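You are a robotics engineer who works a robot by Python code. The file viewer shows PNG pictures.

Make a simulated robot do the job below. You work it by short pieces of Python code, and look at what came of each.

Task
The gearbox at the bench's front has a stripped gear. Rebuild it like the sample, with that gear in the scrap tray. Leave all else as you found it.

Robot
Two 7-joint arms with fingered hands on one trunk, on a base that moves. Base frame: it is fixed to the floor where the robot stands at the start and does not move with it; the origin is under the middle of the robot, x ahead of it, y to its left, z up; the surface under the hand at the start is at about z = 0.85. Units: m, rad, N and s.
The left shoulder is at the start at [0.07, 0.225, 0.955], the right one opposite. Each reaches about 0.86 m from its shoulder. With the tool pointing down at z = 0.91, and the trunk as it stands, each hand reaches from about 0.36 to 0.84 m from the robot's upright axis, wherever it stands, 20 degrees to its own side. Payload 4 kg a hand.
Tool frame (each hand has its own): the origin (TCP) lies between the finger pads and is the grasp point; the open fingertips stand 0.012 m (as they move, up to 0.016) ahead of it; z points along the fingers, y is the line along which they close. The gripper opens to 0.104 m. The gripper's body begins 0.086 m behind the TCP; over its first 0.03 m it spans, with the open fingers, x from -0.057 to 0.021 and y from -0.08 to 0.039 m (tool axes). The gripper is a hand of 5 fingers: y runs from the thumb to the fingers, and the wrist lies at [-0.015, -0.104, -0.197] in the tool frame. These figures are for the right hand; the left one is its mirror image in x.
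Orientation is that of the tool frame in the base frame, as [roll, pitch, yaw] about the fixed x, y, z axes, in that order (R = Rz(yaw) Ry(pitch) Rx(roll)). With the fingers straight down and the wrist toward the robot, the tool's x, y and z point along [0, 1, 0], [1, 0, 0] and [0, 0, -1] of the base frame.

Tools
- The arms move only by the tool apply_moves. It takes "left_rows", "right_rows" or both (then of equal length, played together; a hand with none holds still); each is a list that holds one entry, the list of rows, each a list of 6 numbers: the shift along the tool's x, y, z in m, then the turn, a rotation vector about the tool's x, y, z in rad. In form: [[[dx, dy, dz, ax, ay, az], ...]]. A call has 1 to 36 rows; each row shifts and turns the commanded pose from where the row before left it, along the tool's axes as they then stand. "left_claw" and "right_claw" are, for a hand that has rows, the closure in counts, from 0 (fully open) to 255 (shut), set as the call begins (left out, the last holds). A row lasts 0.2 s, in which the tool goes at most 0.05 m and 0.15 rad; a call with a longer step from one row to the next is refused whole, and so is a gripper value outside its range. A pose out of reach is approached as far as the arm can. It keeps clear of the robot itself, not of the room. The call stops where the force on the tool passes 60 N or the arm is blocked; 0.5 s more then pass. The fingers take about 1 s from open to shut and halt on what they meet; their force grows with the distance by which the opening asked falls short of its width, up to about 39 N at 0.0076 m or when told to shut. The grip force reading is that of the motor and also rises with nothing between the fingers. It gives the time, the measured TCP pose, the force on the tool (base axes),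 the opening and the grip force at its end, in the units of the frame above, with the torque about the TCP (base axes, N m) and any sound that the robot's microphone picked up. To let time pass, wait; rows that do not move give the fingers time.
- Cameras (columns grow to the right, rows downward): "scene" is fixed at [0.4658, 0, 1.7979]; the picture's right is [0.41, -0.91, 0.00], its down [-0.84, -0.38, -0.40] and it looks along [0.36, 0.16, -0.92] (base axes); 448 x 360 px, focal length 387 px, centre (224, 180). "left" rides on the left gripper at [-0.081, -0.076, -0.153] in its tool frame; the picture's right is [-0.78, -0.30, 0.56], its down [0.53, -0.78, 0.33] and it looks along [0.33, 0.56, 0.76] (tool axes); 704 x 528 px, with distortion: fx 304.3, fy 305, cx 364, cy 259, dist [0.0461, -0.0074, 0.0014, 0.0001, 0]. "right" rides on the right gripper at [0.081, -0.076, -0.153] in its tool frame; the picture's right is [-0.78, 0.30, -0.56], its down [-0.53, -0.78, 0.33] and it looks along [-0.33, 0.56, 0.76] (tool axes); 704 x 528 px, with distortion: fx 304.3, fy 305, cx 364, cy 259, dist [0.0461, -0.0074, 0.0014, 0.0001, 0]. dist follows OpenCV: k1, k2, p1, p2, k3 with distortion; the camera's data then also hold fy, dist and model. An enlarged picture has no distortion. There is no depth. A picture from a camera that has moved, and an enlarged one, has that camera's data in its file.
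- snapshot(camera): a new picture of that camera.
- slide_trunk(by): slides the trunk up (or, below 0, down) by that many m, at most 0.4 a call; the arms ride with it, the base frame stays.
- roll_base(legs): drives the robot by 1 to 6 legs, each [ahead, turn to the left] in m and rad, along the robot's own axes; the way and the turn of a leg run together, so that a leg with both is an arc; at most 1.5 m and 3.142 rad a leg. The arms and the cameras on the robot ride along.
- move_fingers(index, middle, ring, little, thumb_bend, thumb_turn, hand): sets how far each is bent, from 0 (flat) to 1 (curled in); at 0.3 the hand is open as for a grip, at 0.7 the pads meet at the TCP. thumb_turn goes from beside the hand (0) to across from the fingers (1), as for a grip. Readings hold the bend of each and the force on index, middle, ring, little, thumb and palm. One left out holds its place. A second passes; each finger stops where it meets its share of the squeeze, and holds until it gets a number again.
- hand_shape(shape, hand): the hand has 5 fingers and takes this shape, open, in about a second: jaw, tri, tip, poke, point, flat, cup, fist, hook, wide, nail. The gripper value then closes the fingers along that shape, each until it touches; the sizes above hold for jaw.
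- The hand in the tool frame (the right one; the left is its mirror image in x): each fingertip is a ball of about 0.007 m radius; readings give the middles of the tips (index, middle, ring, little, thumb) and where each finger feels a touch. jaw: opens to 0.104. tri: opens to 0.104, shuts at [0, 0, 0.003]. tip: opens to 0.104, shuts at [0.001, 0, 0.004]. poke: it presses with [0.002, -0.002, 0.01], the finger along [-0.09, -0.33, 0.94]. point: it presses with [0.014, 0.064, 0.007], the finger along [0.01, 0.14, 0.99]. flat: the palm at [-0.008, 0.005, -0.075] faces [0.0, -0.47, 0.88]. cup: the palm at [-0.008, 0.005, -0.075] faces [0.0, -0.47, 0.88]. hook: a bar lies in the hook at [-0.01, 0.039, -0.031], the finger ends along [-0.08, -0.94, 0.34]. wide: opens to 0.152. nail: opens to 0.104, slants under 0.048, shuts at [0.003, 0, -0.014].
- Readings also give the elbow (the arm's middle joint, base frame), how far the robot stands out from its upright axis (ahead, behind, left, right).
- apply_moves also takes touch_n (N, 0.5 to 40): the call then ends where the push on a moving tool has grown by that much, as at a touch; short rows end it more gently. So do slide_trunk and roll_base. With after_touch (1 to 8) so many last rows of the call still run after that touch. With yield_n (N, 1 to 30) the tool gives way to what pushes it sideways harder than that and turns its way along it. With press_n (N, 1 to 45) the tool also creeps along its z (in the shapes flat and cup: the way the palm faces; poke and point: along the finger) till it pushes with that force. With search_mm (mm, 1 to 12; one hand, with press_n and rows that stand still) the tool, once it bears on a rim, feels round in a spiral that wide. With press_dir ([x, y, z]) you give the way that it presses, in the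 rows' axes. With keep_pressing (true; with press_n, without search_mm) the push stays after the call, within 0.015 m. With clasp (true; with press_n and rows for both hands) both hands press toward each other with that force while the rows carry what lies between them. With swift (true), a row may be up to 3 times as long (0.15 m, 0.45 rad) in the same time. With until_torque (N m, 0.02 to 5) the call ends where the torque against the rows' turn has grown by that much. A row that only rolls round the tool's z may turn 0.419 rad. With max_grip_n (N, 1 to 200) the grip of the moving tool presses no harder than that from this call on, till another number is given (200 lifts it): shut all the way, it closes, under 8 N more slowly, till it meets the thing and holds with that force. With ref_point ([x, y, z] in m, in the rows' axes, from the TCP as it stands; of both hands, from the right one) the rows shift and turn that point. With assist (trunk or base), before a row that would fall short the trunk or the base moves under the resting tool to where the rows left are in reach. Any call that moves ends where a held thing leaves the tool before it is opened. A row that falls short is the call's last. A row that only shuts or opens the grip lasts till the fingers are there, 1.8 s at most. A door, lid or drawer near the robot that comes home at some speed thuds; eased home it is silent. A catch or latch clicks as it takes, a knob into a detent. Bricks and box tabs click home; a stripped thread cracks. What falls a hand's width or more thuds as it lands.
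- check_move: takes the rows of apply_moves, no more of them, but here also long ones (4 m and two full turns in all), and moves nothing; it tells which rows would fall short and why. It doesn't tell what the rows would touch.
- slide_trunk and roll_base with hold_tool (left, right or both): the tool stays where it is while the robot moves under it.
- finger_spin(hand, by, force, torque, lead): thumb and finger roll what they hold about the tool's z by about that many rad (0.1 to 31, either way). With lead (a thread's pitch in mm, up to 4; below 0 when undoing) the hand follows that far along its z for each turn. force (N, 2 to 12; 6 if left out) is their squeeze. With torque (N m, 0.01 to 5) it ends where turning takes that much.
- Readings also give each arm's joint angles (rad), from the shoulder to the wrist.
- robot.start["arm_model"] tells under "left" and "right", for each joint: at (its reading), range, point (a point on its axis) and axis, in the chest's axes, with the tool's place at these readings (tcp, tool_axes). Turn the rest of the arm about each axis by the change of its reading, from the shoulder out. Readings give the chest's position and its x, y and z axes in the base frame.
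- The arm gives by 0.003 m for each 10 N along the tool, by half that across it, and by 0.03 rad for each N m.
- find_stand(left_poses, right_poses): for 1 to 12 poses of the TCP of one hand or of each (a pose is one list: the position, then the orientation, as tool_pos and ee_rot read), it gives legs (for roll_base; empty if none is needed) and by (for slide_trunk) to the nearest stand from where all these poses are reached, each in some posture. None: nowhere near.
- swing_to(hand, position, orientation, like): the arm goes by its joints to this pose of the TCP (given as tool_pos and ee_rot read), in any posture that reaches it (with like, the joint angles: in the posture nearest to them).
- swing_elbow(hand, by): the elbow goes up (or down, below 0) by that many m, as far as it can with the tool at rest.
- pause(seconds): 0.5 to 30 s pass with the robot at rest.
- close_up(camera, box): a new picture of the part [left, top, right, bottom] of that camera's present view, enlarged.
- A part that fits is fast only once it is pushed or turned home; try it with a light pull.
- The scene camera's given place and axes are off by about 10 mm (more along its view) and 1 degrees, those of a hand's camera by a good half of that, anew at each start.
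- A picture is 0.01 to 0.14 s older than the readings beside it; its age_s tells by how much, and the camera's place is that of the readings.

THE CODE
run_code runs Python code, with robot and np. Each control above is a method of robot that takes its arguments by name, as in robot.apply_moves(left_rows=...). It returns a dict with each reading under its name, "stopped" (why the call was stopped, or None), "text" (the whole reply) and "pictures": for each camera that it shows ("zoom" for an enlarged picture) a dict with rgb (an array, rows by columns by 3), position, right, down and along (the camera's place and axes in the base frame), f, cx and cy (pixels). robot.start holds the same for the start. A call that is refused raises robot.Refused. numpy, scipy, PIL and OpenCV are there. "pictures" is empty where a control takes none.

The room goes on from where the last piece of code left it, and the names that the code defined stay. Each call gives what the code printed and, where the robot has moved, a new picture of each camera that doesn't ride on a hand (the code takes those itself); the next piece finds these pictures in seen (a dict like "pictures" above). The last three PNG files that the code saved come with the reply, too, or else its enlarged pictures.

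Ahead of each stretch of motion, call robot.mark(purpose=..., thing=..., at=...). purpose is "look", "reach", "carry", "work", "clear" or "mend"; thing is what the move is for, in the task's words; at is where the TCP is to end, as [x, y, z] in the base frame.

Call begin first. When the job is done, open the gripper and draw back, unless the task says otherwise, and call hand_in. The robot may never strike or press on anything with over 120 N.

Request:
begin()

```text
The code runs in /workdir/runs/start0.
clock: 0.0
left_tool_pos: [0.4808, 0.3679, 1.0928]
left_ee_rot: [-3.141, 0.0, 1.571]
left_wrist_force: [0.1, -0.9, -0.1]
left_ft_torque: [0.0, 0.03, -0.01]
left_finger_gap: 0.1037
left_gripper_force: 0.0
left_shape: jaw
left_bend: [0.3, 0.3, 0.3, 0.3, 0.3, 0.97]
left_finger forces: [0.0, 0.0, 0.1, 0.1, 0.1, 0.0]
left_fingertips: [[-0.0064, 0.0582, 0.0023], [0.0111, 0.0591, 0.004], [0.0281, 0.0602, 0.0001], [0.0429, 0.057, -0.0188], [-0.0003, -0.0588, 0.0021]]
left_joint angles: [1.915, 1.0, -0.869, 1.573, 1.393, -2.011, 0.476]
left_elbow: [0.2455, 0.4947, 1.0303]
right_tool_pos: [0.6035, -0.0866, 1.0244]
right_ee_rot: [-3.141, 0.0, 1.57]
right_wrist_force: [0.1, 0.8, -0.5]
right_ft_torque: [-0.02, 0.05, 0.01]
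right_finger_gap: 0.1036
right_gripper_force: 0.1
right_shape: jaw
right_bend: [0.3, 0.3, 0.3, 0.3, 0.3, 0.97]
right_finger forces: [0.0, 0.0, 0.0, 0.1, 0.1, 0.1]
right_fingertips: [[0.0063, 0.0579, 0.0028], [-0.0116, 0.0591, 0.0034], [-0.0278, 0.0593, -0.0003], [-0.0434, 0.0574, -0.019], [-0.0002, -0.0592, 0.0024]]
right_joint angles: [1.665, 0.241, -0.791, 1.374, 0.857, -1.984, 0.757]
right_elbow: [0.3925, -0.2893, 0.9995]
trunk travel left (down, up): [-0.45, 0.49]
robot x, y, heading: [-0.0016, 0.0013, -0.001]
stands out: [0.68, 0.27, 0.57, 0.368]
chest position: [0.0014, 0.0009, 0.9548]
chest axes: [[1.0, 0.0, -0.0002], [0.0, 1.0, -0.0001], [0.0002, 0.0001, 1.0]]
at 0 s; pictures: scene
```

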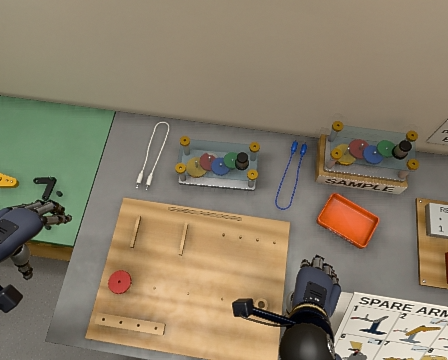

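```python
from PIL import Image
import json
def save(p,name,scale=1):
    im=Image.fromarray(p['rgb'].astype(np.uint8))
    if scale!=1: im=im.resize((int(im.width*scale),int(im.height*scale)),Image.LANCZOS)
    im.save(name)
print(robot.start.keys())
print(robot.start['arm_model'])
s=robot.snapshot(camera='scene'); print(s['text']); print({k:v for k,v in s['pictures']['scene'].items() if k!='rgb'})
save(s['pictures']['scene'],'scene.png',3)
l=robot.snapshot(camera='left'); r=robot.snapshot(camera='right')
save(l['pictures']['left'],'l.png');save(r['pictures']['right'],'r.png')
print({k:v for k,v in r['pictures']['right'].items() if k!='rgb'})
```

```text
dict_keys(['stopped', 'text', 'clock', 'left_tool_pos', 'left_ee_rot', 'left_wrist_force', 'left_ft_torque', 'left_finger_gap', 'left_gripper_force', 'left_shape', 'left_bend', 'left_finger forces', 'left_fingertips', 'left_joint angles', 'left_elbow', 'right_tool_pos', 'right_ee_rot', 'right_wrist_force', 'right_ft_torque', 'right_finger_gap', 'right_gripper_force', 'right_shape', 'right_bend', 'right_finger forces', 'right_fingertips', 'right_joint angles', 'right_elbow', 'trunk travel left (down, up)', 'robot x, y, heading', 'stands out', 'chest position', 'chest axes', 'pictures', 'arm_model'])
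{'left': {'at': [1.9141, 0.9992, -0.86935, 1.57237, 1.39295, -2.0101, 0.4763], 'range': [[-1.15192, 2.96706], [-0.40143, 2.56563], [-2.56563, 2.56563], [0.03491, 2.51327], [-2.86234, 2.86234], [-2.00713, 2.00713], [-3.00197, 3.00197]], 'point': [[0.0698, 0.1549, 0.0001], [0.0698, 0.2249, 0.0001], [0.1203, 0.3081, 0.0182], [0.2457, 0.4941, 0.0767], [0.2942, 0.4698, 0.1621], [0.3758, 0.3824, 0.3357], [0.4089, 0.3824, 0.2918]], 'axis': [[0.0, -1.0, -0.0001], [-0.3367, -0.0001, 0.9416], [-0.5094, -0.841, -0.1822], [0.7683, -0.349, -0.5366], [-0.3868, 0.4147, -0.8237], [-0.366, -0.8889, -0.2756], [-0.6016, 0.0, 0.7988]], 'slides': [False, False, False, False, False, False, False], 'tcp': [0.4802, 0.3674, 0.1385], 'tool_axes': [[-0.0003, 1.0, -0.0002], [1.0, 0.0003, -0.0003], [-0.0003, -0.0002, -1.0]]}, 'right': {'at': [1.66504, 0.24068, -0.78994, 1.37288, 0.85765, -1.98392, 0.75782], 'range': [[-1.15192, 2.96706], [-0.40143, 2.56563], [-2.56563, 2.56563], [0.03491, 2.51327], [-2.86234, 2.86234], [-2.00713, 2.00713], [-3.00197, 3.00197]], 'point': [[0.0698, -0.1551, 0.0001], [0.0698, -0.2251, 0.0], [0.1656, -0.2487, 0.0091], [0.3909, -0.29, 0.0446], [0.4383, -0.2349, 0.115], [0.4995, -0.1022, 0.267], [0.5326, -0.1023, 0.223]], 'axis': [[0.0, -1.0, -0.0001], [0.0942, 0.0001, -0.9956], [0.9669, -0.2383, 0.0915], [-0.2339, -0.6837, 0.6913], [0.2904, 0.6294, 0.7208], [0.5488, -0.7266, 0.4134], [0.6014, -0.0003, -0.7989]], 'slides': [False, False, False, False, False, False, False], 'tcp': [0.6039, -0.0873, 0.0697], 'tool_axes': [[0.0004, 1.0, -0.0001], [1.0, -0.0004, -0.0005], [-0.0005, -0.0001, -1.0]]}}
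taken
{'position': array([0.4658, 0.    , 1.7979]), 'right': array([ 0.4141, -0.9102,  0.    ]), 'down': array([-0.8356, -0.3801, -0.3966]), 'along': array([ 0.361 ,  0.1642, -0.918 ]), 'f': 387.1, 'cx': 224.0, 'cy': 180.0, 'age_s': 0.024}
{'position': array([ 0.5288, -0.0055,  1.1769]), 'right': array([ 0.2967, -0.7754,  0.5574]), 'down': array([-0.7783, -0.5346, -0.3293]), 'along': array([ 0.5533, -0.3361, -0.7622]), 'f': 304.3, 'cx': 364.0, 'cy': 259.0, 'fy': 305.0, 'dist': array([ 0.0461, -0.0074,  0.0014,  0.0001,  0.    ]), 'model': 'radial', 'age_s': 0.046}
at 0 s; pictures: scene.png, l.png, r.png
```

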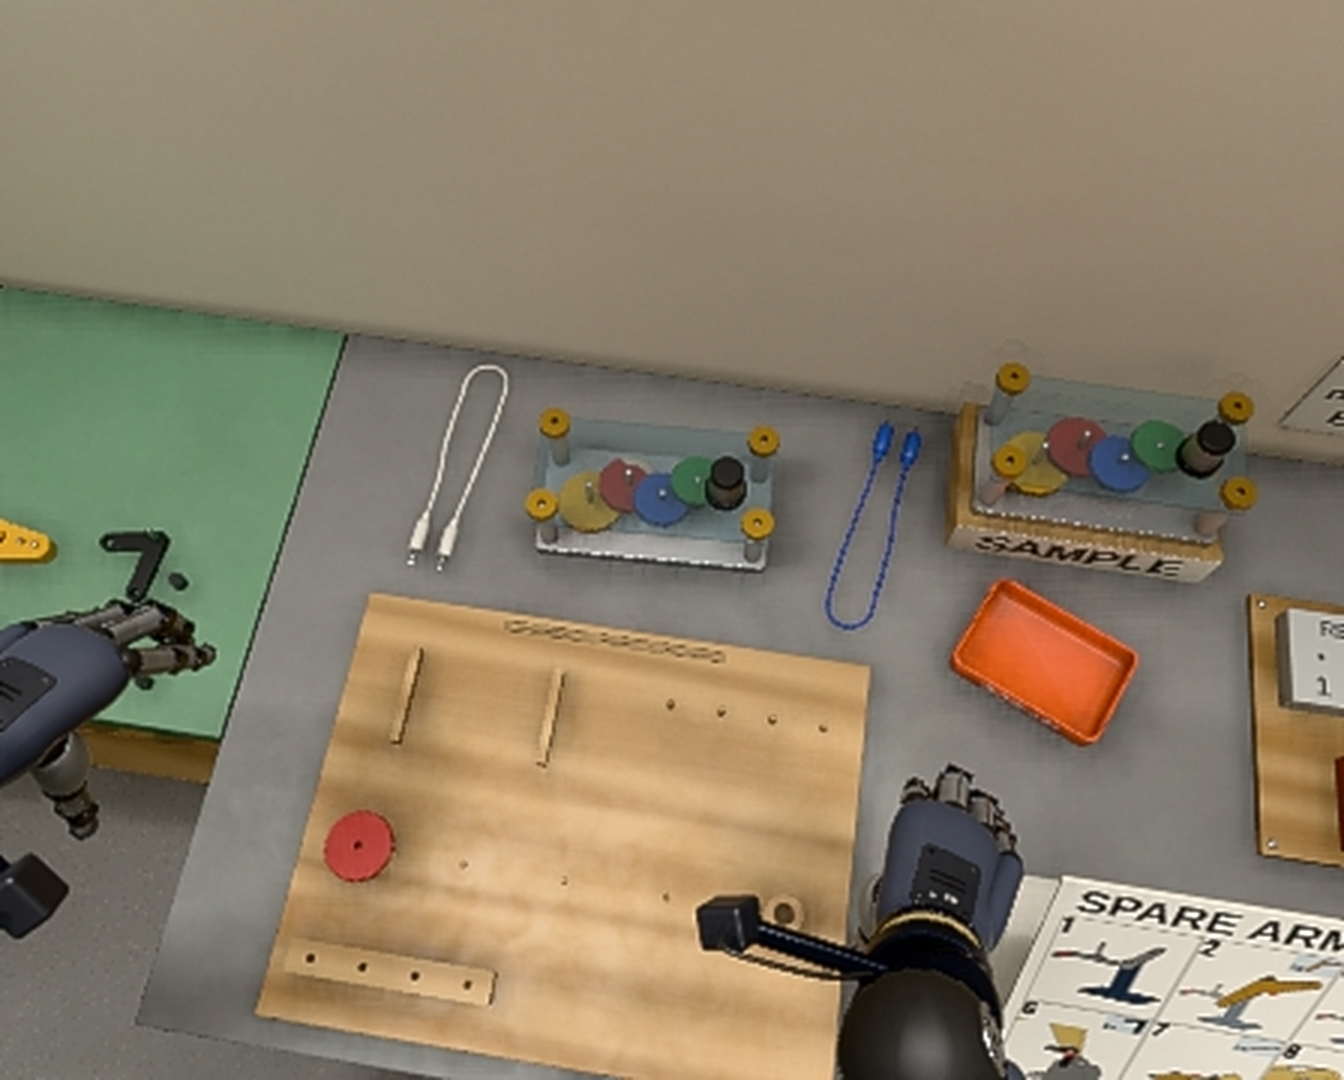

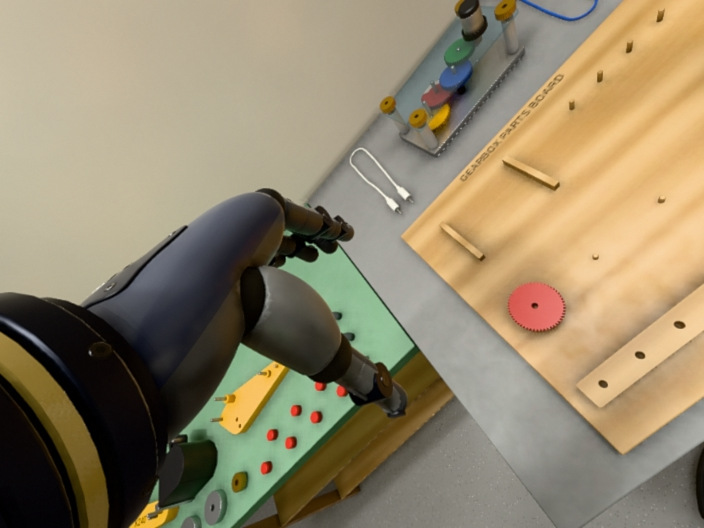

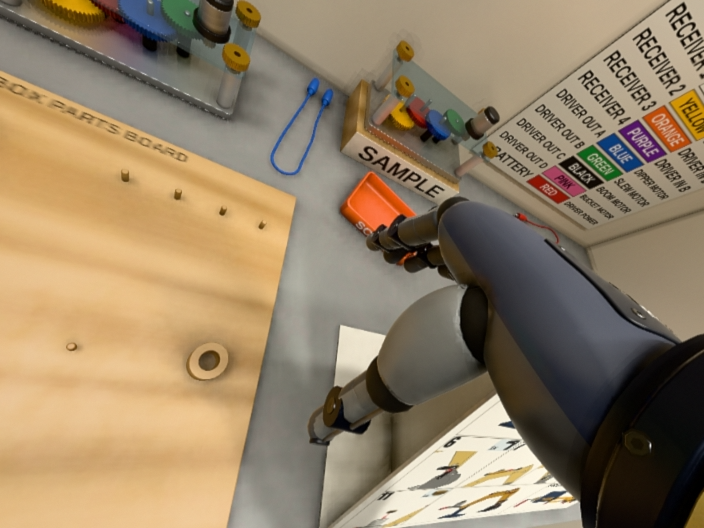

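```python
def cu(cam,box,name):
    z=robot.close_up(camera=cam,box=box); p=z['pictures']['zoom']; save(p,name); print(p['rgb'].shape,{k:v for k,v in p.items() if k!='rgb'}); return p
zs_g=cu('scene',[168,125,268,200],'a.png')
zs_s=cu('scene',[312,112,425,200],'b.png')
zs_b=cu('scene',[80,190,300,360],'c.png')
```

```text
(360, 448, 3) {'position': array([0.4658, 0.    , 1.7979]), 'right': array([ 0.4141, -0.9102,  0.    ]), 'down': array([-0.8356, -0.3801, -0.3966]), 'along': array([ 0.361 ,  0.1642, -0.918 ]), 'f': 1734.1, 'cx': 250.9, 'cy': 258.4, 'age_s': 0.024}
(360, 448, 3) {'position': array([0.4658, 0.    , 1.7979]), 'right': array([ 0.4141, -0.9102,  0.    ]), 'down': array([-0.8356, -0.3801, -0.3966]), 'along': array([ 0.361 ,  0.1642, -0.918 ]), 'f': 1534.6, 'cx': -348.9, 'cy': 275.2, 'age_s': 0.024}
(360, 448, 3) {'position': array([0.4658, 0.    , 1.7979]), 'right': array([ 0.4141, -0.9102,  0.    ]), 'down': array([-0.8356, -0.3801, -0.3966]), 'along': array([ 0.361 ,  0.1642, -0.918 ]), 'f': 788.2, 'cx': 293.2, 'cy': -6.5, 'age_s': 0.024}
at 0 s; pictures: a.png, b.png, c.png
```

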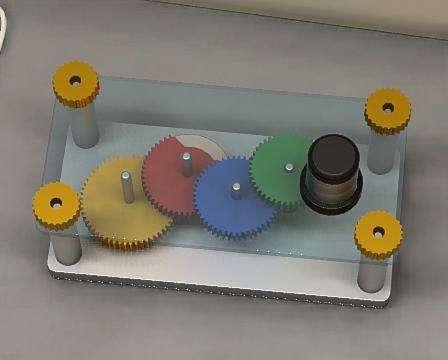

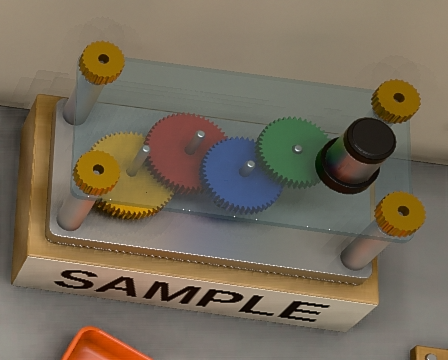

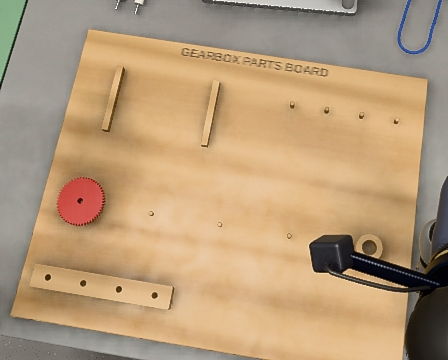

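```python
zl_g=cu('left',[370,0,545,165],'a.png')
zr_g=cu('right',[0,0,270,130],'b.png')
zr_s=cu('right',[335,30,515,205],'c.png')
```

```text
(525, 704, 3) {'position': array([0.4049, 0.2861, 1.2461]), 'right': array([-0.2952, -0.7779, -0.5548]), 'down': array([-0.778 ,  0.5328, -0.3329]), 'along': array([ 0.5546,  0.3334, -0.7625]), 'f': 999.2, 'cx': 50.5, 'cy': 827.8, 'age_s': 0.039}
(525, 704, 3) {'position': array([ 0.5288, -0.0055,  1.1769]), 'right': array([ 0.2967, -0.7754,  0.5574]), 'down': array([-0.7783, -0.5346, -0.3293]), 'along': array([ 0.5533, -0.3361, -0.7622]), 'f': 839.3, 'cx': 955.9, 'cy': 717.5, 'age_s': 0.046}
(525, 704, 3) {'position': array([ 0.5288, -0.0055,  1.1769]), 'right': array([ 0.2967, -0.7754,  0.5574]), 'down': array([-0.7783, -0.5346, -0.3293]), 'along': array([ 0.5533, -0.3361, -0.7622]), 'f': 936.0, 'cx': 166.9, 'cy': 688.9, 'age_s': 0.046}
at 0 s; pictures: a.png, b.png, c.png
```

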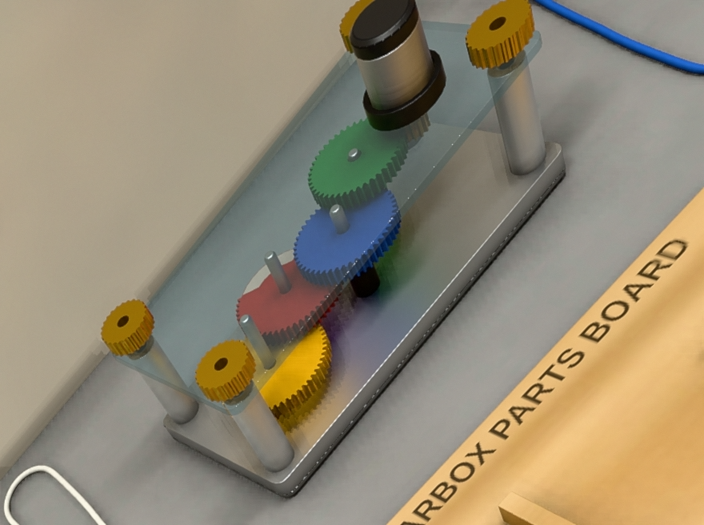

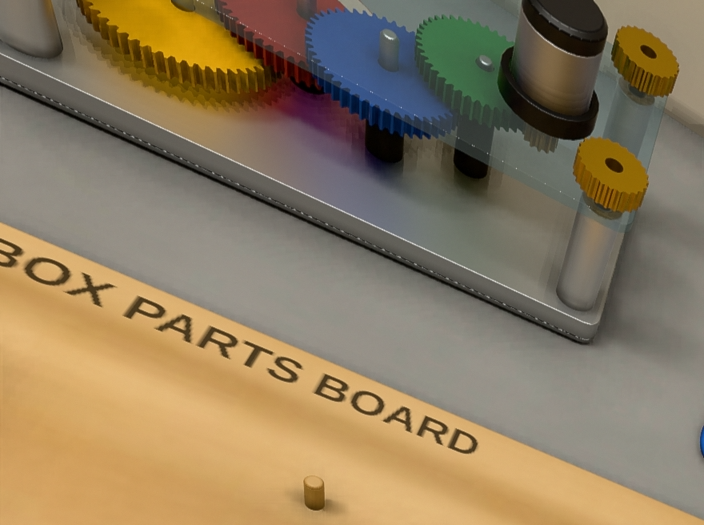

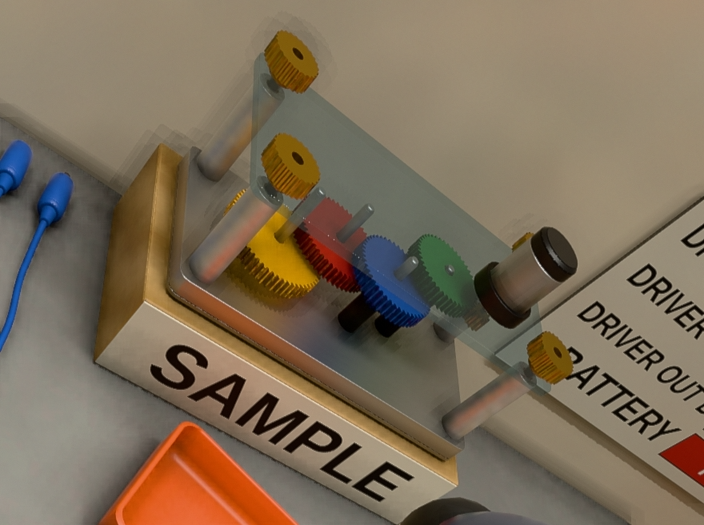

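```python
zl_1=cu('left',[430,0,530,75],'a.png')
zl_2=cu('left',[375,65,485,148],'b.png')
zr_1=cu('right',[160,0,277,88],'c.png')
```

```text
(525, 704, 3) {'position': array([0.4049, 0.2861, 1.2461]), 'right': array([-0.2952, -0.7779, -0.5548]), 'down': array([-0.778 ,  0.5328, -0.3329]), 'along': array([ 0.5546,  0.3334, -0.7625]), 'f': 2192.2, 'cx': -463.0, 'cy': 1815.4, 'age_s': 0.039}
(525, 704, 3) {'position': array([0.4049, 0.2861, 1.2461]), 'right': array([-0.2952, -0.7779, -0.5548]), 'down': array([-0.778 ,  0.5328, -0.3329]), 'along': array([ 0.5546,  0.3334, -0.7625]), 'f': 1968.1, 'cx': -69.8, 'cy': 1233.7, 'age_s': 0.039}
(525, 704, 3) {'position': array([ 0.5288, -0.0055,  1.1769]), 'right': array([ 0.2967, -0.7754,  0.5574]), 'down': array([-0.7783, -0.5346, -0.3293]), 'along': array([ 0.5533, -0.3361, -0.7622]), 'f': 1872.9, 'cx': 1223.1, 'cy': 1547.9, 'age_s': 0.046}
at 0 s; pictures: a.png, b.png, c.png
```

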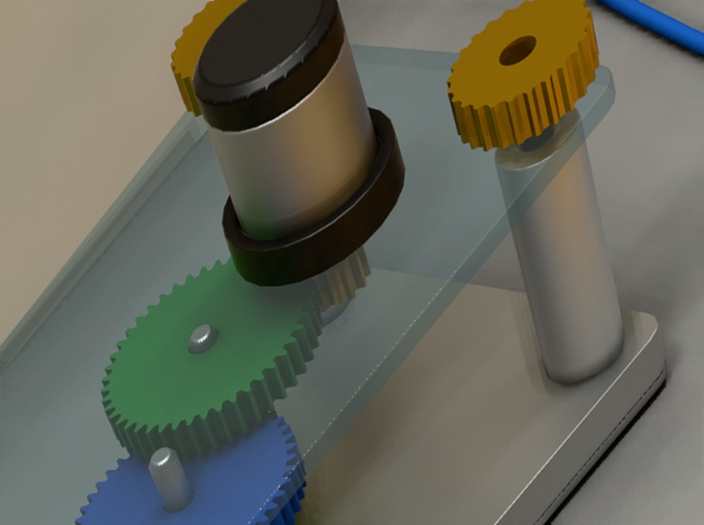

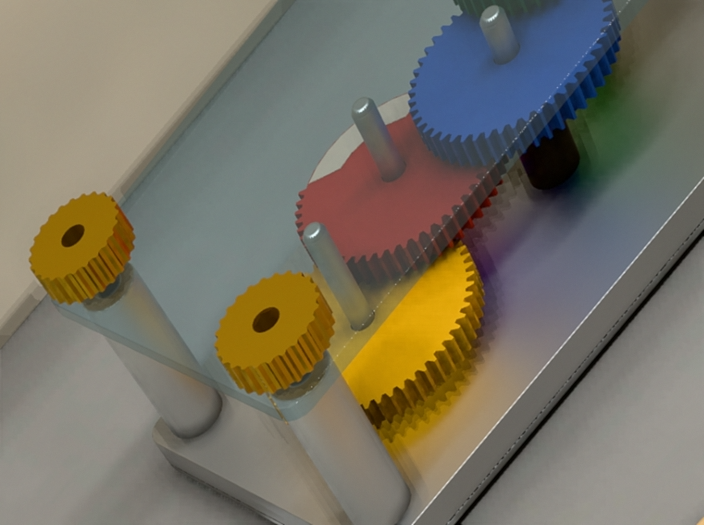

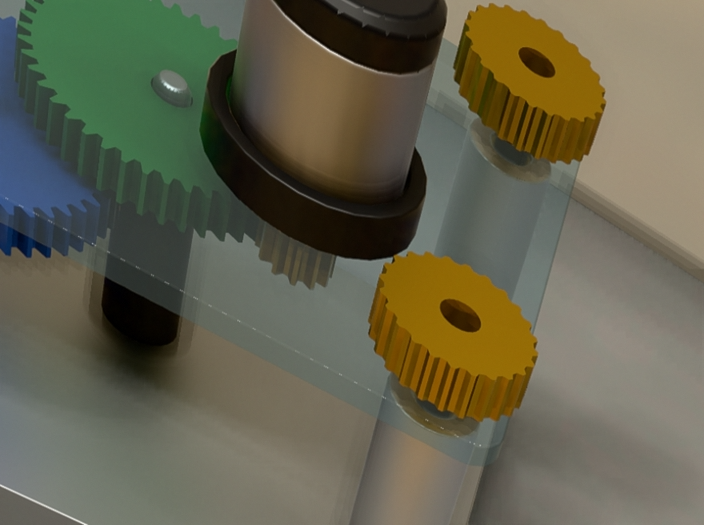

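```python
zl_3=cu('left',[490,240,610,345],'a.png')
zl_4=cu('left',[550,260,704,440],'b.png')
zr_2=cu('right',[40,300,250,420],'c.png')
```

```text
(525, 704, 3) {'position': array([0.4049, 0.2861, 1.2461]), 'right': array([-0.2952, -0.7779, -0.5548]), 'down': array([-0.778 ,  0.5328, -0.3329]), 'along': array([ 0.5546,  0.3334, -0.7625]), 'f': 1541.6, 'cx': -570.9, 'cy': 95.5, 'age_s': 0.039}
(525, 704, 3) {'position': array([0.4049, 0.2861, 1.2461]), 'right': array([-0.2952, -0.7779, -0.5548]), 'down': array([-0.778 ,  0.5328, -0.3329]), 'along': array([ 0.5546,  0.3334, -0.7625]), 'f': 914.7, 'cx': -345.2, 'cy': -1.5, 'age_s': 0.039}
(525, 704, 3) {'position': array([ 0.5288, -0.0055,  1.1769]), 'right': array([ 0.2967, -0.7754,  0.5574]), 'down': array([-0.7783, -0.5346, -0.3293]), 'along': array([ 0.5533, -0.3361, -0.7622]), 'f': 1074.3, 'cx': 1099.0, 'cy': -84.3, 'age_s': 0.046}
at 0 s; pictures: a.png, b.png, c.png
```

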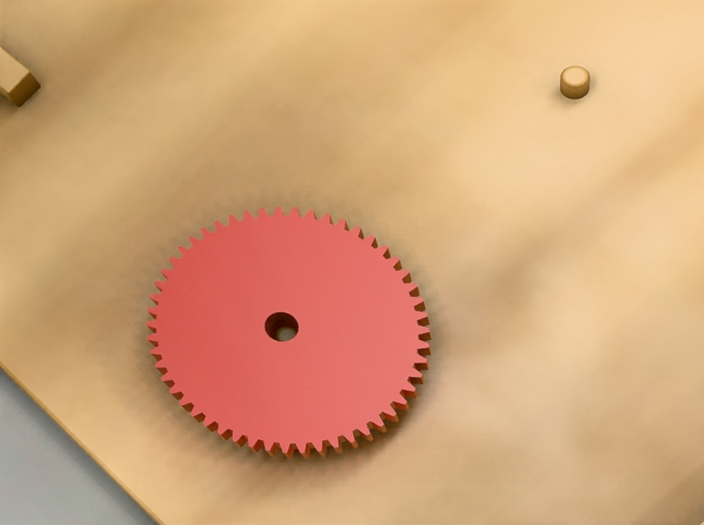

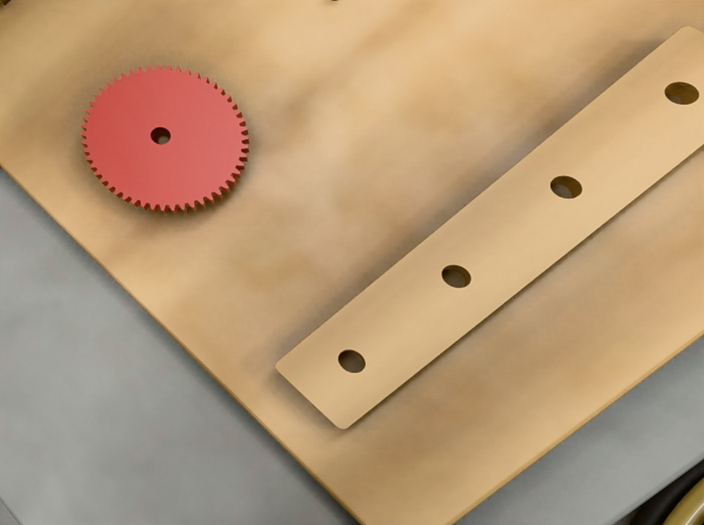

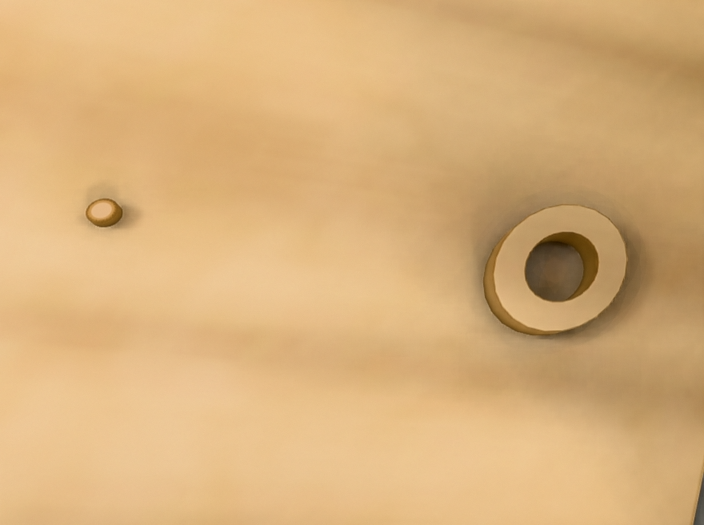

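```python
import cv2
from scipy.spatial.transform import Rotation as Rot
from scipy.optimize import least_squares
np.set_printoptions(precision=4,suppress=True,linewidth=160)
def ray(p,uv):
    u,v=uv
    if 'dist' in p and p.get('dist') is not None:
        K=np.array([[p['f'],0,p['cx']],[0,p['fy'],p['cy']],[0,0,1]])
        x,y=cv2.undistortPoints(np.array([[[u,v]]],float),K,np.array(p['dist'],float))[0,0]
    else:
        x=(u-p['cx'])/p['f']; y=(v-p['cy'])/p.get('fy',p['f'])
    d=np.array(p['right'])*x+np.array(p['down'])*y+np.array(p['along'])
    return np.array(p['position']),d/np.linalg.norm(d)
def tri(obs):
    A=np.zeros((3,3));b=np.zeros(3);rs=[ray(p,uv) for p,uv in obs]
    for o,d in rs:
        M=np.eye(3)-np.outer(d,d);A+=M;b+=M@o
    X=np.linalg.solve(A,b)
    return X,[round(1000*np.linalg.norm(np.cross(X-o,d)),1) for o,d in rs]
def onz(p,uv,z):
    o,d=ray(p,uv); return o+d*(z-o[2])/d[2]
print('FL',tri([(zs_g,(56,204)),(zl_2,(265,320))]))
print('BL',tri([(zs_g,(75,81)),(zl_2,(73,236))]))
print('FR',tri([(zs_g,(378,232)),(zl_1,(518,50)),(zr_1,(460,315))]),tri([(zl_1,(518,50)),(zr_1,(460,315))]))
print('BR',tri([(zs_g,(388,107)),(zr_1,(537,62))]))
print('sy',tri([(zs_g,(126,175)),(zl_2,(314,230))]))
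print('sr',tri([(zs_g,(186,156)),(zl_2,(362,104))]))
print('sb',tri([(zs_g,(236,186)),(zl_2,(492,14)),(zr_g,(388,34))]),tri([(zl_2,(492,14)),(zr_g,(388,34))]))
print('sg',tri([(zs_g,(289,167)),(zl_1,(202,334)),(zr_1,(172,82))]),tri([(zl_1,(202,334)),(zr_1,(172,82))]))
print('motor',tri([(zs_g,(334,156)),(zl_1,(262,38))]))
print('spare',tri([(zs_b,(80,201)),(zl_3,(281,326))]))
print('peg1',tri([(zs_b,(151,213)),(zl_3,(575,76))]))
print('peg3',tri([(zs_b,(289,236)),(zr_2,(102,211))]))
print('ring',tri([(zs_b,(370,245)),(zr_2,(562,267))]))
print('hole1',tri([(zs_b,(48,277)),(zl_4,(351,361))]))
print('hole4',tri([(zs_b,(154,295)),(zl_4,(682,93))]))
```

```text
FL (array([0.7911, 0.2657, 0.933 ]), [np.float64(0.3), np.float64(0.3)])
BL (array([0.8642, 0.2903, 0.9328]), [np.float64(0.9), np.float64(0.9)])
FR (array([0.8469, 0.1002, 0.9275]), [np.float64(4.6), np.float64(5.1), np.float64(9.2)]) (array([0.8357, 0.1016, 0.9338]), [np.float64(6.1), np.float64(6.1)])
BR (array([0.9327, 0.1307, 0.9103]), [np.float64(5.1), np.float64(5.1)])
sy (array([0.8313, 0.2438, 0.9122]), [np.float64(0.7), np.float64(0.7)])
sr (array([0.8561, 0.2178, 0.9126]), [np.float64(0.7), np.float64(0.7)])
sb (array([0.8464, 0.1865, 0.9092]), [np.float64(5.9), np.float64(5.2), np.float64(10.5)]) (array([0.834 , 0.1858, 0.916 ]), [np.float64(6.6), np.float64(6.6)])
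sg (array([0.8708, 0.1643, 0.9082]), [np.float64(5.5), np.float64(5.4), np.float64(10.3)]) (array([0.858 , 0.1642, 0.9152]), [np.float64(6.6), np.float64(6.6)])
motor (array([0.8699, 0.1342, 0.9572]), [np.float64(0.2), np.float64(0.2)])
spare (array([0.4933, 0.2796, 0.8803]), [np.float64(1.8), np.float64(1.8)])
peg1 (array([0.516 , 0.2031, 0.8636]), [np.float64(1.8), np.float64(1.8)])
peg3 (array([0.5465, 0.0418, 0.9165]), [np.float64(6.0), np.float64(6.0)])
ring (array([ 0.5825, -0.0426,  0.8296]), [np.float64(8.1), np.float64(8.1)])
hole1 (array([0.4086, 0.272 , 0.8714]), [np.float64(2.6), np.float64(2.6)])
hole4 (array([0.4405, 0.1566, 0.8687]), [np.float64(2.4), np.float64(2.4)])
at 0 s; pictures: none, as the robot has not moved
```

```python
S0=s['pictures']['scene']; L0=l['pictures']['left']; R0=r['pictures']['right']
for n,uv,z in [('bench FL',(138/3,1024/3),.85),('bench front2',(500/3,1080/3),.85),('bench BL',(346/3,336/3),.85),('bench back',(950/3,413/3),.85),
  ('board FL',(258/3,1014/3),.858),('board BL',(371/3,594/3),.858),('board BR',(869/3,667/3),.858),
  ('tray1',(1003/3,580/3),.875),('tray2',(1139/3,658/3),.875),('tray3',(1092/3,745/3),.875),('tray4',(950/3,662/3),.875),
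  ('samp FL',(951/3,546/3),.85),('samp FR',(1206/3,582/3),.85),('card',(1062/3,878/3),.95)]:
    print(n,onz(S0,uv,z))
for n,uv,z in [('railL0',(121,67),.868),('railL1',(106,130),.868),('railR0',(217,82),.868),('railR1',(205,145),.868),('p1',(292,103),.865),('p2',(326,109),.865),('p3',(361,115),.865),('p4',(396,120),.865),('g0',(80,201),.875),('g1',(151,213),.86),('g2',(220,224),.86),('g3',(289,236),.86),('ring',(370,245),.87),('h1',(48,277),.87),('h4',(154,295),.87)]:
    print(n,onz(zs_b,uv,z))
cu('scene',[0,240,160,360],'a.png')
cu('scene',[288,170,448,360],'b.png')
cu('left',[300,300,704,528],'c.png')
```

```text
bench FL [0.3103 0.3713 0.85  ]
bench front2 [0.3894 0.1051 0.85  ]
bench BL [0.9033 0.5436 0.85  ]
bench back [ 1.0635 -0.0131  0.85  ]
board FL [0.3547 0.2903 0.858 ]
board BL [0.6814 0.3839 0.858 ]
board BR [ 0.7981 -0.0311  0.858 ]
tray1 [ 0.9118 -0.1073  0.875 ]
tray2 [ 0.8921 -0.2316  0.875 ]
tray3 [ 0.8051 -0.2168  0.875 ]
tray4 [ 0.8239 -0.09    0.875 ]
samp FL [ 0.9358 -0.0581  0.85  ]
samp FR [ 0.9957 -0.2726  0.85  ]
card [ 0.6765 -0.2068  0.95  ]
railL0 [0.6534 0.319  0.868 ]
railL1 [0.577  0.2964 0.868 ]
railR0 [0.6852 0.2024 0.868 ]
railR1 [0.6099 0.1805 0.868 ]
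p1 [0.7    0.1081 0.865 ]
p2 [0.7103 0.0675 0.865 ]
p3 [0.721 0.026 0.865]
p4 [ 0.7328 -0.0147  0.865 ]
g0 [0.492  0.2801 0.875 ]
g1 [0.5147 0.203  0.86  ]
g2 [0.5367 0.1248 0.86  ]
g3 [0.5575 0.047  0.86  ]
ring [ 0.5855 -0.0407  0.87  ]
h1 [0.406  0.2718 0.87  ]
h4 [0.4382 0.1557 0.87  ]
(360, 448, 3) {'position': array([0.4658, 0.    , 1.7979]), 'right': array([ 0.4141, -0.9102,  0.    ]), 'down': array([-0.8356, -0.3801, -0.3966]), 'along': array([ 0.361 ,  0.1642, -0.918 ]), 'f': 1083.8, 'cx': 627.2, 'cy': -144.0, 'age_s': 0.024}
(360, 448, 3) {'position': array([0.4658, 0.    , 1.7979]), 'right': array([ 0.4141, -0.9102,  0.    ]), 'down': array([-0.8356, -0.3801, -0.3966]), 'along': array([ 0.361 ,  0.1642, -0.918 ]), 'f': 733.4, 'cx': 23.6, 'cy': 18.9, 'age_s': 0.024}
(525, 704, 3) {'position': array([0.4049, 0.2861, 1.2461]), 'right': array([-0.2952, -0.7779, -0.5548]), 'down': array([-0.778 ,  0.5328, -0.3329]), 'along': array([ 0.5546,  0.3334, -0.7625]), 'f': 550.3, 'cx': 115.3, 'cy': 54.2, 'age_s': 0.039}
at 0 s; pictures: a.png, b.png, c.png
```

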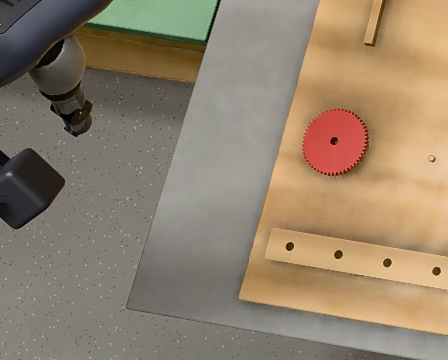

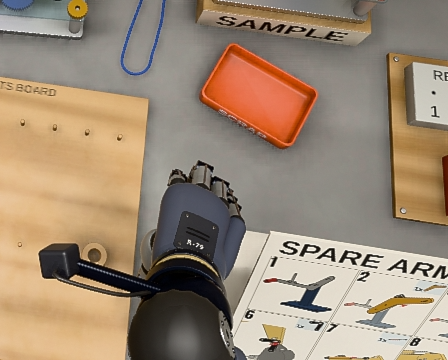

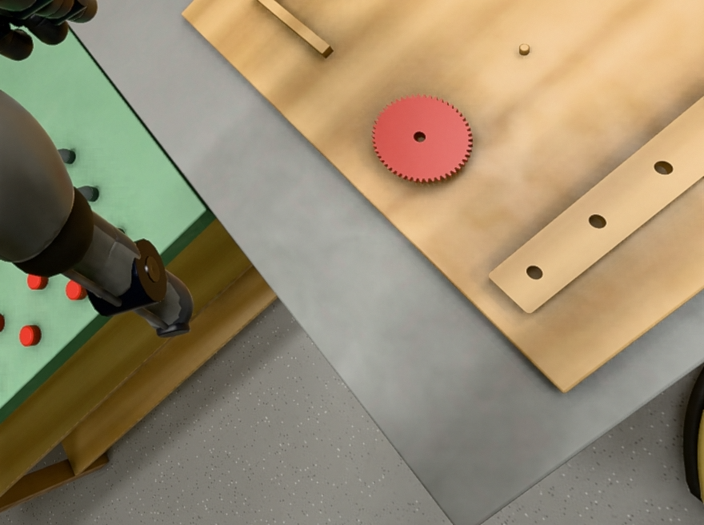

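```python
AM=robot.start['arm_model']
def fk(hand,q,full=False):
    m=AM[hand]; R=np.eye(3); t=np.zeros(3); pts=[];axs=[]
    for i in range(7):
        a=np.array(m['axis'][i]); a=a/np.linalg.norm(a); p=np.array(m['point'][i])
        pts.append(R@p+t); axs.append(R@a)
        Ri=Rot.from_rotvec(a*(q[i]-m['at'][i])).as_matrix()
        t=R@(p-Ri@p)+t; R=R@Ri
    P=R@np.array(m['tcp'])+t; RR=R@np.array(m['tool_axes']).T
    return (P,RR,np.array(pts),np.array(axs)) if full else (P,RR)
def Rdown(yaw):  # yaw = heading of tool y (thumb->fingers) in base frame
    return Rot.from_euler('xyz',[np.pi,0,np.pi/2+yaw]).as_matrix()
def ik(hand,P,R,q0=None,w=0.002):
    m=AM[hand]; rg=np.array(m['range']); q0=np.array(m['at']) if q0 is None else np.array(q0)
    q0=np.clip(q0,rg[:,0]+1e-3,rg[:,1]-1e-3)
    def f(q):
        p,r=fk(hand,q); mid=rg.mean(1); h=(rg[:,1]-rg[:,0])/2
        return np.r_[(p-P)*10,Rot.from_matrix(r@R.T).as_rotvec(),w*((q-mid)/h)**4*5]
    s=least_squares(f,q0,bounds=(rg[:,0],rg[:,1]),max_nfev=60)
    return s.x,np.linalg.norm(s.fun[:3])/10,np.linalg.norm(s.fun[3:6])
TH=np.radians(16.0); U=np.array([np.cos(TH),np.sin(TH),0]); V=np.array([-np.sin(TH),np.cos(TH),0]); Z=np.array([0,0,1.])
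def uv(P): return np.array([P@U,P@V,P[2]])
def W(u,v,z): return U*u+V*v+Z*z
pts={'FL':[0.7911,0.2657,0.93],'BL':[0.8642,0.2903,0.93],'FR':[0.84,0.10,0.93],'BR':[0.913,0.123,0.93],'sr':[0.856,0.218,0.89],'spare':[0.493,0.28,0.875],'g3':[0.5575,0.047,0.89],'p4':[0.733,-0.015,0.865],'tray':[0.858,-0.161,0.89],'ring':[0.5855,-0.04,0.9]}
for k,p in pts.items(): print(k,uv(np.array(p)))
for du in (0.08,0.12):
  for hz in (0.955,1.1,1.2):
    print('du',du,'chest z',hz)
    for hand in ('right','left'):
      out=[]
      for k,p in pts.items():
        a=uv(np.array(p)); P=a-np.array([du,0,hz])
        q,e,er=ik(hand,P,Rdown(0))
        out.append(f"{k}:{e*1000:.0f}/{er:.2f} el{q[3]:.2f} w{q[5]:.2f}")
      print('  ',hand,' | '.join(out))
```

```text
FL [0.8337 0.0374 0.93  ]
BL [0.9107 0.0408 0.93  ]
FR [ 0.835  -0.1354  0.93  ]
BR [ 0.9115 -0.1334  0.93  ]
sr [ 0.8829 -0.0264  0.89  ]
spare [0.5511 0.1333 0.875 ]
g3 [ 0.5489 -0.1085  0.89  ]
p4 [ 0.7005 -0.2165  0.865 ]
tray [ 0.7804 -0.3913  0.89  ]
ring [ 0.5518 -0.1998  0.9   ]
du 0.08 chest z 0.955
   right FL:2/0.04 el0.13 w-1.21 | BL:17/0.32 el0.13 w-0.88 | FR:0/0.00 el0.75 w-1.36 | BR:8/0.16 el0.13 w-1.04 | sr:5/0.10 el0.13 w-1.07 | spare:0/0.00 el1.63 w-1.44 | g3:0/0.00 el2.16 w-1.48 | p4:0/0.00 el1.67 w-1.43 | tray:0/0.00 el1.06 w-1.47 | ring:0/0.00 el2.19 w-1.46
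   left FL:0/0.00 el0.52 w-1.30 | BL:11/0.22 el0.13 w-0.99 | FR:11/0.22 el0.23 w-1.05 | BR:29/0.47 el0.13 w-0.72 | sr:8/0.17 el0.13 w-1.01 | spare:0/0.00 el2.19 w-1.44 | g3:0/0.00 el1.70 w-1.43 | p4:2/0.05 el0.70 w-1.34 | tray:68/0.77 el0.69 w-0.58 | ring:0/0.00 el1.34 w-1.49
du 0.08 chest z 1.1
   right FL:0/0.00 el0.49 w-1.13 | BL:15/0.25 el0.13 w-0.77 | FR:0/0.00 el0.96 w-1.35 | BR:4/0.08 el0.13 w-0.92 | sr:3/0.06 el0.13 w-0.92 | spare:0/0.00 el1.69 w-1.55 | g3:0/0.00 el2.25 w-1.46 | p4:0/0.00 el1.72 w-1.24 | tray:0/0.00 el1.16 w-1.28 | ring:0/0.00 el2.30 w-1.41
   left FL:0/0.00 el0.80 w-1.18 | BL:8/0.15 el0.13 w-0.85 | FR:8/0.15 el0.26 w-0.95 | BR:30/0.41 el0.13 w-0.60 | sr:7/0.13 el0.13 w-0.84 | spare:0/0.00 el2.27 w-1.43 | g3:0/0.00 el1.78 w-1.46 | p4:1/0.03 el0.73 w-1.26 | tray:78/0.73 el0.66 w-0.50 | ring:0/0.00 el1.45 w-1.52
du 0.08 chest z 1.2
   right FL:0/0.00 el0.42 w-0.99 | BL:20/0.28 el0.13 w-0.60 | FR:0/0.00 el0.93 w-1.19 | BR:6/0.10 el0.13 w-0.75 | sr:6/0.10 el0.13 w-0.70 | spare:0/0.00 el1.62 w-1.53 | g3:0/0.00 el2.18 w-1.44 | p4:0/0.00 el1.64 w-1.11 | tray:0/0.00 el1.09 w-1.10 | ring:0/0.00 el2.24 w-1.31
   left FL:0/0.00 el0.76 w-1.06 | BL:11/0.17 el0.13 w-0.68 | FR:10/0.17 el0.24 w-0.79 | BR:40/0.42 el0.13 w-0.46 | sr:12/0.17 el0.13 w-0.65 | spare:0/0.00 el2.18 w-1.40 | g3:0/0.00 el1.72 w-1.52 | p4:3/0.07 el0.67 w-1.10 | tray:96/0.71 el0.60 w-0.43 | ring:0/0.00 el1.39 w-1.56
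du 0.12 chest z 0.955
   right FL:0/0.00 el0.67 w-1.35 | BL:9/0.18 el0.13 w-1.05 | FR:0/0.00 el1.06 w-1.39 | BR:1/0.02 el0.14 w-1.22 | sr:0/0.00 el0.49 w-1.28 | spare:0/0.00 el1.74 w-1.45 | g3:0/0.00 el2.28 w-1.46 | p4:0/0.00 el1.84 w-1.47 | tray:0/0.00 el1.29 w-1.48 | ring:0/0.00 el2.32 w-1.50
   left FL:0/0.00 el0.91 w-1.35 | BL:4/0.08 el0.13 w-1.16 | FR:4/0.10 el0.29 w-1.21 | BR:18/0.33 el0.18 w-0.89 | sr:1/0.03 el0.14 w-1.18 | spare:0/0.00 el2.32 w-1.46 | g3:0/0.00 el1.80 w-1.44 | p4:0/0.00 el0.86 w-1.43 | tray:55/0.72 el0.76 w-0.67 | ring:0/0.00 el1.46 w-1.49
du 0.12 chest z 1.1
   right FL:0/0.00 el0.90 w-1.24 | BL:5/0.10 el0.13 w-0.94 | FR:0/0.00 el1.23 w-1.45 | BR:0/0.00 el0.61 w-1.17 | sr:0/0.00 el0.68 w-1.11 | spare:0/0.00 el1.80 w-1.51 | g3:0/0.00 el2.38 w-1.50 | p4:0/0.00 el1.89 w-1.28 | tray:0/0.00 el1.38 w-1.24 | ring:0/0.00 el2.44 w-1.43
   left FL:0/0.00 el1.10 w-1.24 | BL:0/0.00 el0.27 w-1.05 | FR:1/0.02 el0.34 w-1.12 | BR:16/0.27 el0.19 w-0.78 | sr:0/0.00 el0.42 w-1.06 | spare:0/0.00 el2.40 w-1.47 | g3:0/0.00 el1.89 w-1.49 | p4:0/0.00 el0.93 w-1.38 | tray:62/0.69 el0.74 w-0.60 | ring:0/0.00 el1.56 w-1.55
du 0.12 chest z 1.2
   right FL:0/0.00 el0.87 w-1.14 | BL:7/0.12 el0.13 w-0.78 | FR:0/0.00 el1.20 w-1.30 | BR:0/0.00 el0.56 w-1.03 | sr:0/0.00 el0.55 w-0.95 | spare:0/0.00 el1.72 w-1.59 | g3:0/0.00 el2.31 w-1.51 | p4:0/0.00 el1.80 w-1.14 | tray:0/0.00 el1.32 w-1.01 | ring:0/0.00 el2.37 w-1.36
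   left FL:0/0.00 el1.07 w-1.16 | BL:1/0.01 el0.15 w-0.87 | FR:2/0.03 el0.33 w-0.98 | BR:21/0.29 el0.17 w-0.62 | sr:1/0.01 el0.15 w-0.84 | spare:0/0.00 el2.31 w-1.47 | g3:0/0.00 el1.83 w-1.57 | p4:0/0.00 el0.80 w-1.27 | tray:77/0.68 el0.67 w-0.50 | ring:0/0.00 el1.50 w-1.62
at 0 s; pictures: none, as the robot has not moved
```

```python
def pose(P,yaw): return [float(P[0]),float(P[1]),float(P[2]),float(np.pi),0.0,float(np.pi/2+yaw)]
rp=[pose(np.array(p),TH) for k,p in pts.items()]
o=robot.find_stand(right_poses=rp); print(o['text'])
o=robot.find_stand(right_poses=[pose(np.array(pts[k]),TH) for k in('FR','BR','sr','tray')],left_poses=[pose(np.array(pts[k]),TH) for k in('FL','BL','spare')]); print(o['text'])
for u in (0.95,1.0):
    o=robot.find_stand(right_poses=[pose(W(u,-0.13,0.93),TH)],left_poses=[pose(W(u,0.04,0.93),TH)]); print(u,o['text'])
p=cu('left',[604,428,704,528],'a.png')
p=cu('right',[100,380,500,528],'b.png')
p=cu('left',[200,330,480,528],'c.png')
for z in (0,0.2,0.3,0.5,0.9): print(z,onz(L0,(697,490),z))
```

```text
legs: [[0.0, 0.464], [0.1677, 0.0], [0.0, 0.583]]
by: -0.1
legs: [[0.0, 0.321], [0.2372, 0.0], [0.0, -0.059]]
by: 0.3
0.95 legs: [[0.0, 0.321], [0.2372, 0.0], [0.0, -0.059]]
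by: 0.2
1.0 legs: None
by: None
(525, 704, 3) {'position': array([0.4049, 0.2861, 1.2461]), 'right': array([-0.2952, -0.7779, -0.5548]), 'down': array([-0.778 ,  0.5328, -0.3329]), 'along': array([ 0.5546,  0.3334, -0.7625]), 'f': 1672.2, 'cx': -1164.3, 'cy': -877.9, 'age_s': 0.039}
(525, 704, 3) {'position': array([ 0.5288, -0.0055,  1.1769]), 'right': array([ 0.2967, -0.7754,  0.5574]), 'down': array([-0.7783, -0.5346, -0.3293]), 'along': array([ 0.5533, -0.3361, -0.7622]), 'f': 550.7, 'cx': 461.7, 'cy': 53.8, 'age_s': 0.046}
(525, 704, 3) {'position': array([0.4049, 0.2861, 1.2461]), 'right': array([-0.2952, -0.7779, -0.5548]), 'down': array([-0.778 ,  0.5328, -0.3329]), 'along': array([ 0.5546,  0.3334, -0.7625]), 'f': 774.7, 'cx': 411.3, 'cy': -137.7, 'age_s': 0.039}
0 [0.1619 0.2138 0.    ]
0.2 [0.2009 0.2254 0.2   ]
0.3 [0.2204 0.2312 0.3   ]
0.5 [0.2594 0.2428 0.5   ]
0.9 [0.3374 0.266  0.9   ]
at 0 s; pictures: scene, a.png, b.png, c.png
```

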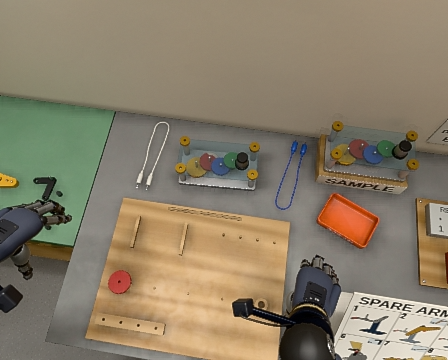

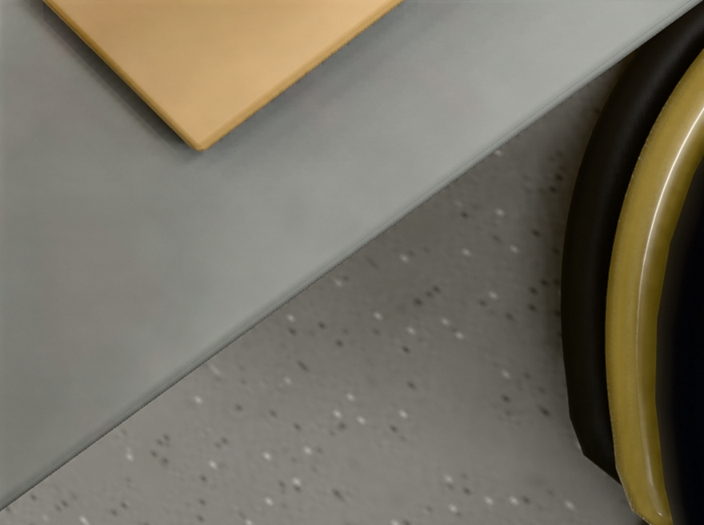

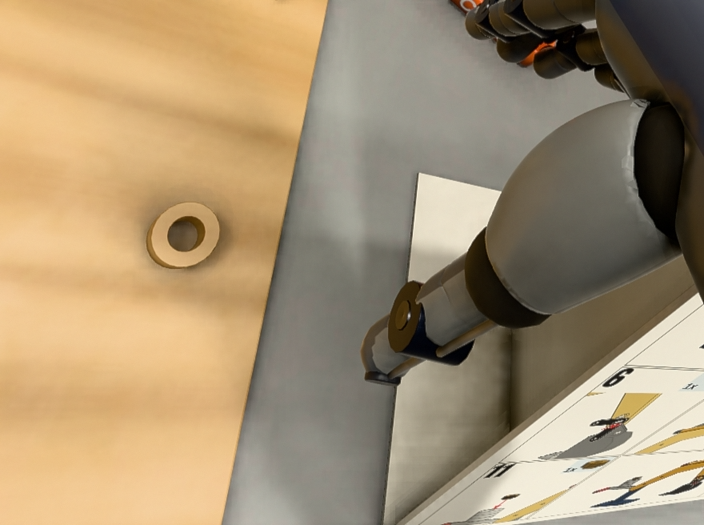

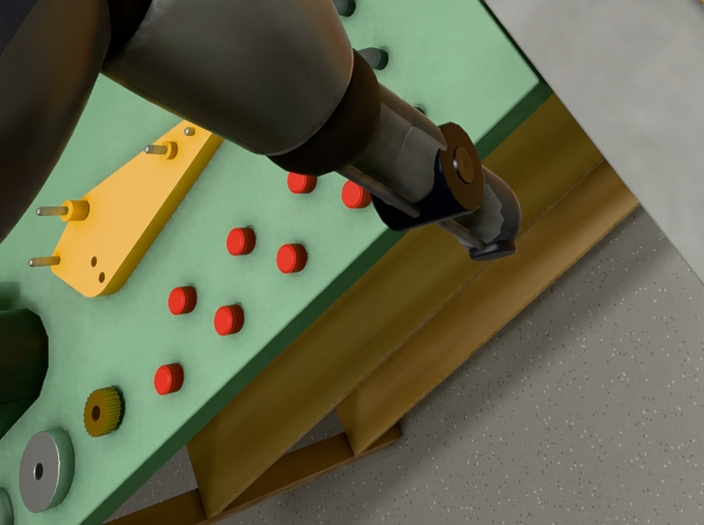

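```python
def legs_end(legs):
    x=y=h=0
    for a,t in legs:
        if abs(t)<1e-6: x+=a*np.cos(h);y+=a*np.sin(h)
        else: x+=a/t*(np.sin(h+t)-np.sin(h)); y+=-a/t*(np.cos(h+t)-np.cos(h))
        h+=t
    return uv(np.array([x,y,0]))[:2],np.degrees(h-TH)
for u,z in ((0.85,.93),(0.88,.93),(0.91,.93),(0.93,.93),(0.96,.93),(0.97,.93),(0.98,.93),(1.0,1.1),(1.1,1.1),(1.3,1.1)):
    o=robot.find_stand(right_poses=[pose(W(u,-0.13,z),TH)],left_poses=[pose(W(u,0.04,z),TH)]); print(u,z,o['legs'],o['by'],legs_end(o['legs']) if o['legs'] else None)
for u,v in ((0.6,0.9),(0.6,-1.2),(-1.5,0),(1.1,-0.1),(1.05,-0.1),(1.0,-0.1)):
    o=robot.find_stand(right_poses=[pose(W(u,v,1.0),TH)]); print(u,v,o['legs'],o['by'],legs_end(o['legs']) if o['legs'] else None)
```

```text
0.85 0.93 [[0.0, 0.321], [0.2372, 0.0], [0.0, -0.321]] 0.2 (array([0.237 , 0.0099]), np.float64(-16.0))
0.88 0.93 [[0.0, 0.321], [0.2372, 0.0], [0.0, -0.059]] 0.1 (array([0.237 , 0.0099]), np.float64(-0.9885057675724311))
0.91 0.93 [[0.0, 0.321], [0.2372, 0.0], [0.0, -0.059]] 0.1 (array([0.237 , 0.0099]), np.float64(-0.9885057675724311))
0.93 0.93 [[0.0, 0.321], [0.2372, 0.0], [0.0, -0.059]] 0.2 (array([0.237 , 0.0099]), np.float64(-0.9885057675724311))
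0.96 0.93 [[0.0, 0.321], [0.2372, 0.0], [0.0, -0.059]] 0.2 (array([0.237 , 0.0099]), np.float64(-0.9885057675724311))
0.97 0.93 [[0.0, 0.321], [0.2372, 0.0], [0.0, -0.059]] 0.2 (array([0.237 , 0.0099]), np.float64(-0.9885057675724311))
0.98 0.93 [[0.0, 0.321], [0.2372, 0.0], [0.0, -0.059]] 0.2 (array([0.237 , 0.0099]), np.float64(-0.9885057675724311))
1.0 1.1 None None None
1.1 1.1 None None None
1.3 1.1 None None None
0.6 0.9 [[0.0, -1.571], [-0.825, 0.0], [0.0, 1.571]] 0.0 (array([0.2276, 0.793 ]), np.float64(-16.0))
0.6 -1.2 [[0.0, -0.876], [0.5858, 0.0], [0.0, 0.876]] 0.2 (array([ 0.2365, -0.5359]), np.float64(-16.0))
-1.5 0 [[0.0, 0.291], [-0.783, 0.0], [0.0, -1.862]] 0.2 (array([-0.7829, -0.0092]), np.float64(-106.01166961505234))
1.1 -0.1 [[0.0, 0.321], [0.2372, 0.0], [0.0, 0.726]] 0.2 (array([0.237 , 0.0099]), np.float64(43.98868115019719))
1.05 -0.1 [[0.0, 0.321], [0.2372, 0.0], [0.0, 0.726]] 0.2 (array([0.237 , 0.0099]), np.float64(43.98868115019719))
1.0 -0.1 [[0.225, 0.0], [0.0, 1.047]] 0.2 (array([ 0.2163, -0.062 ]), np.float64(43.98868115019719))
at 0 s; pictures: scene
```

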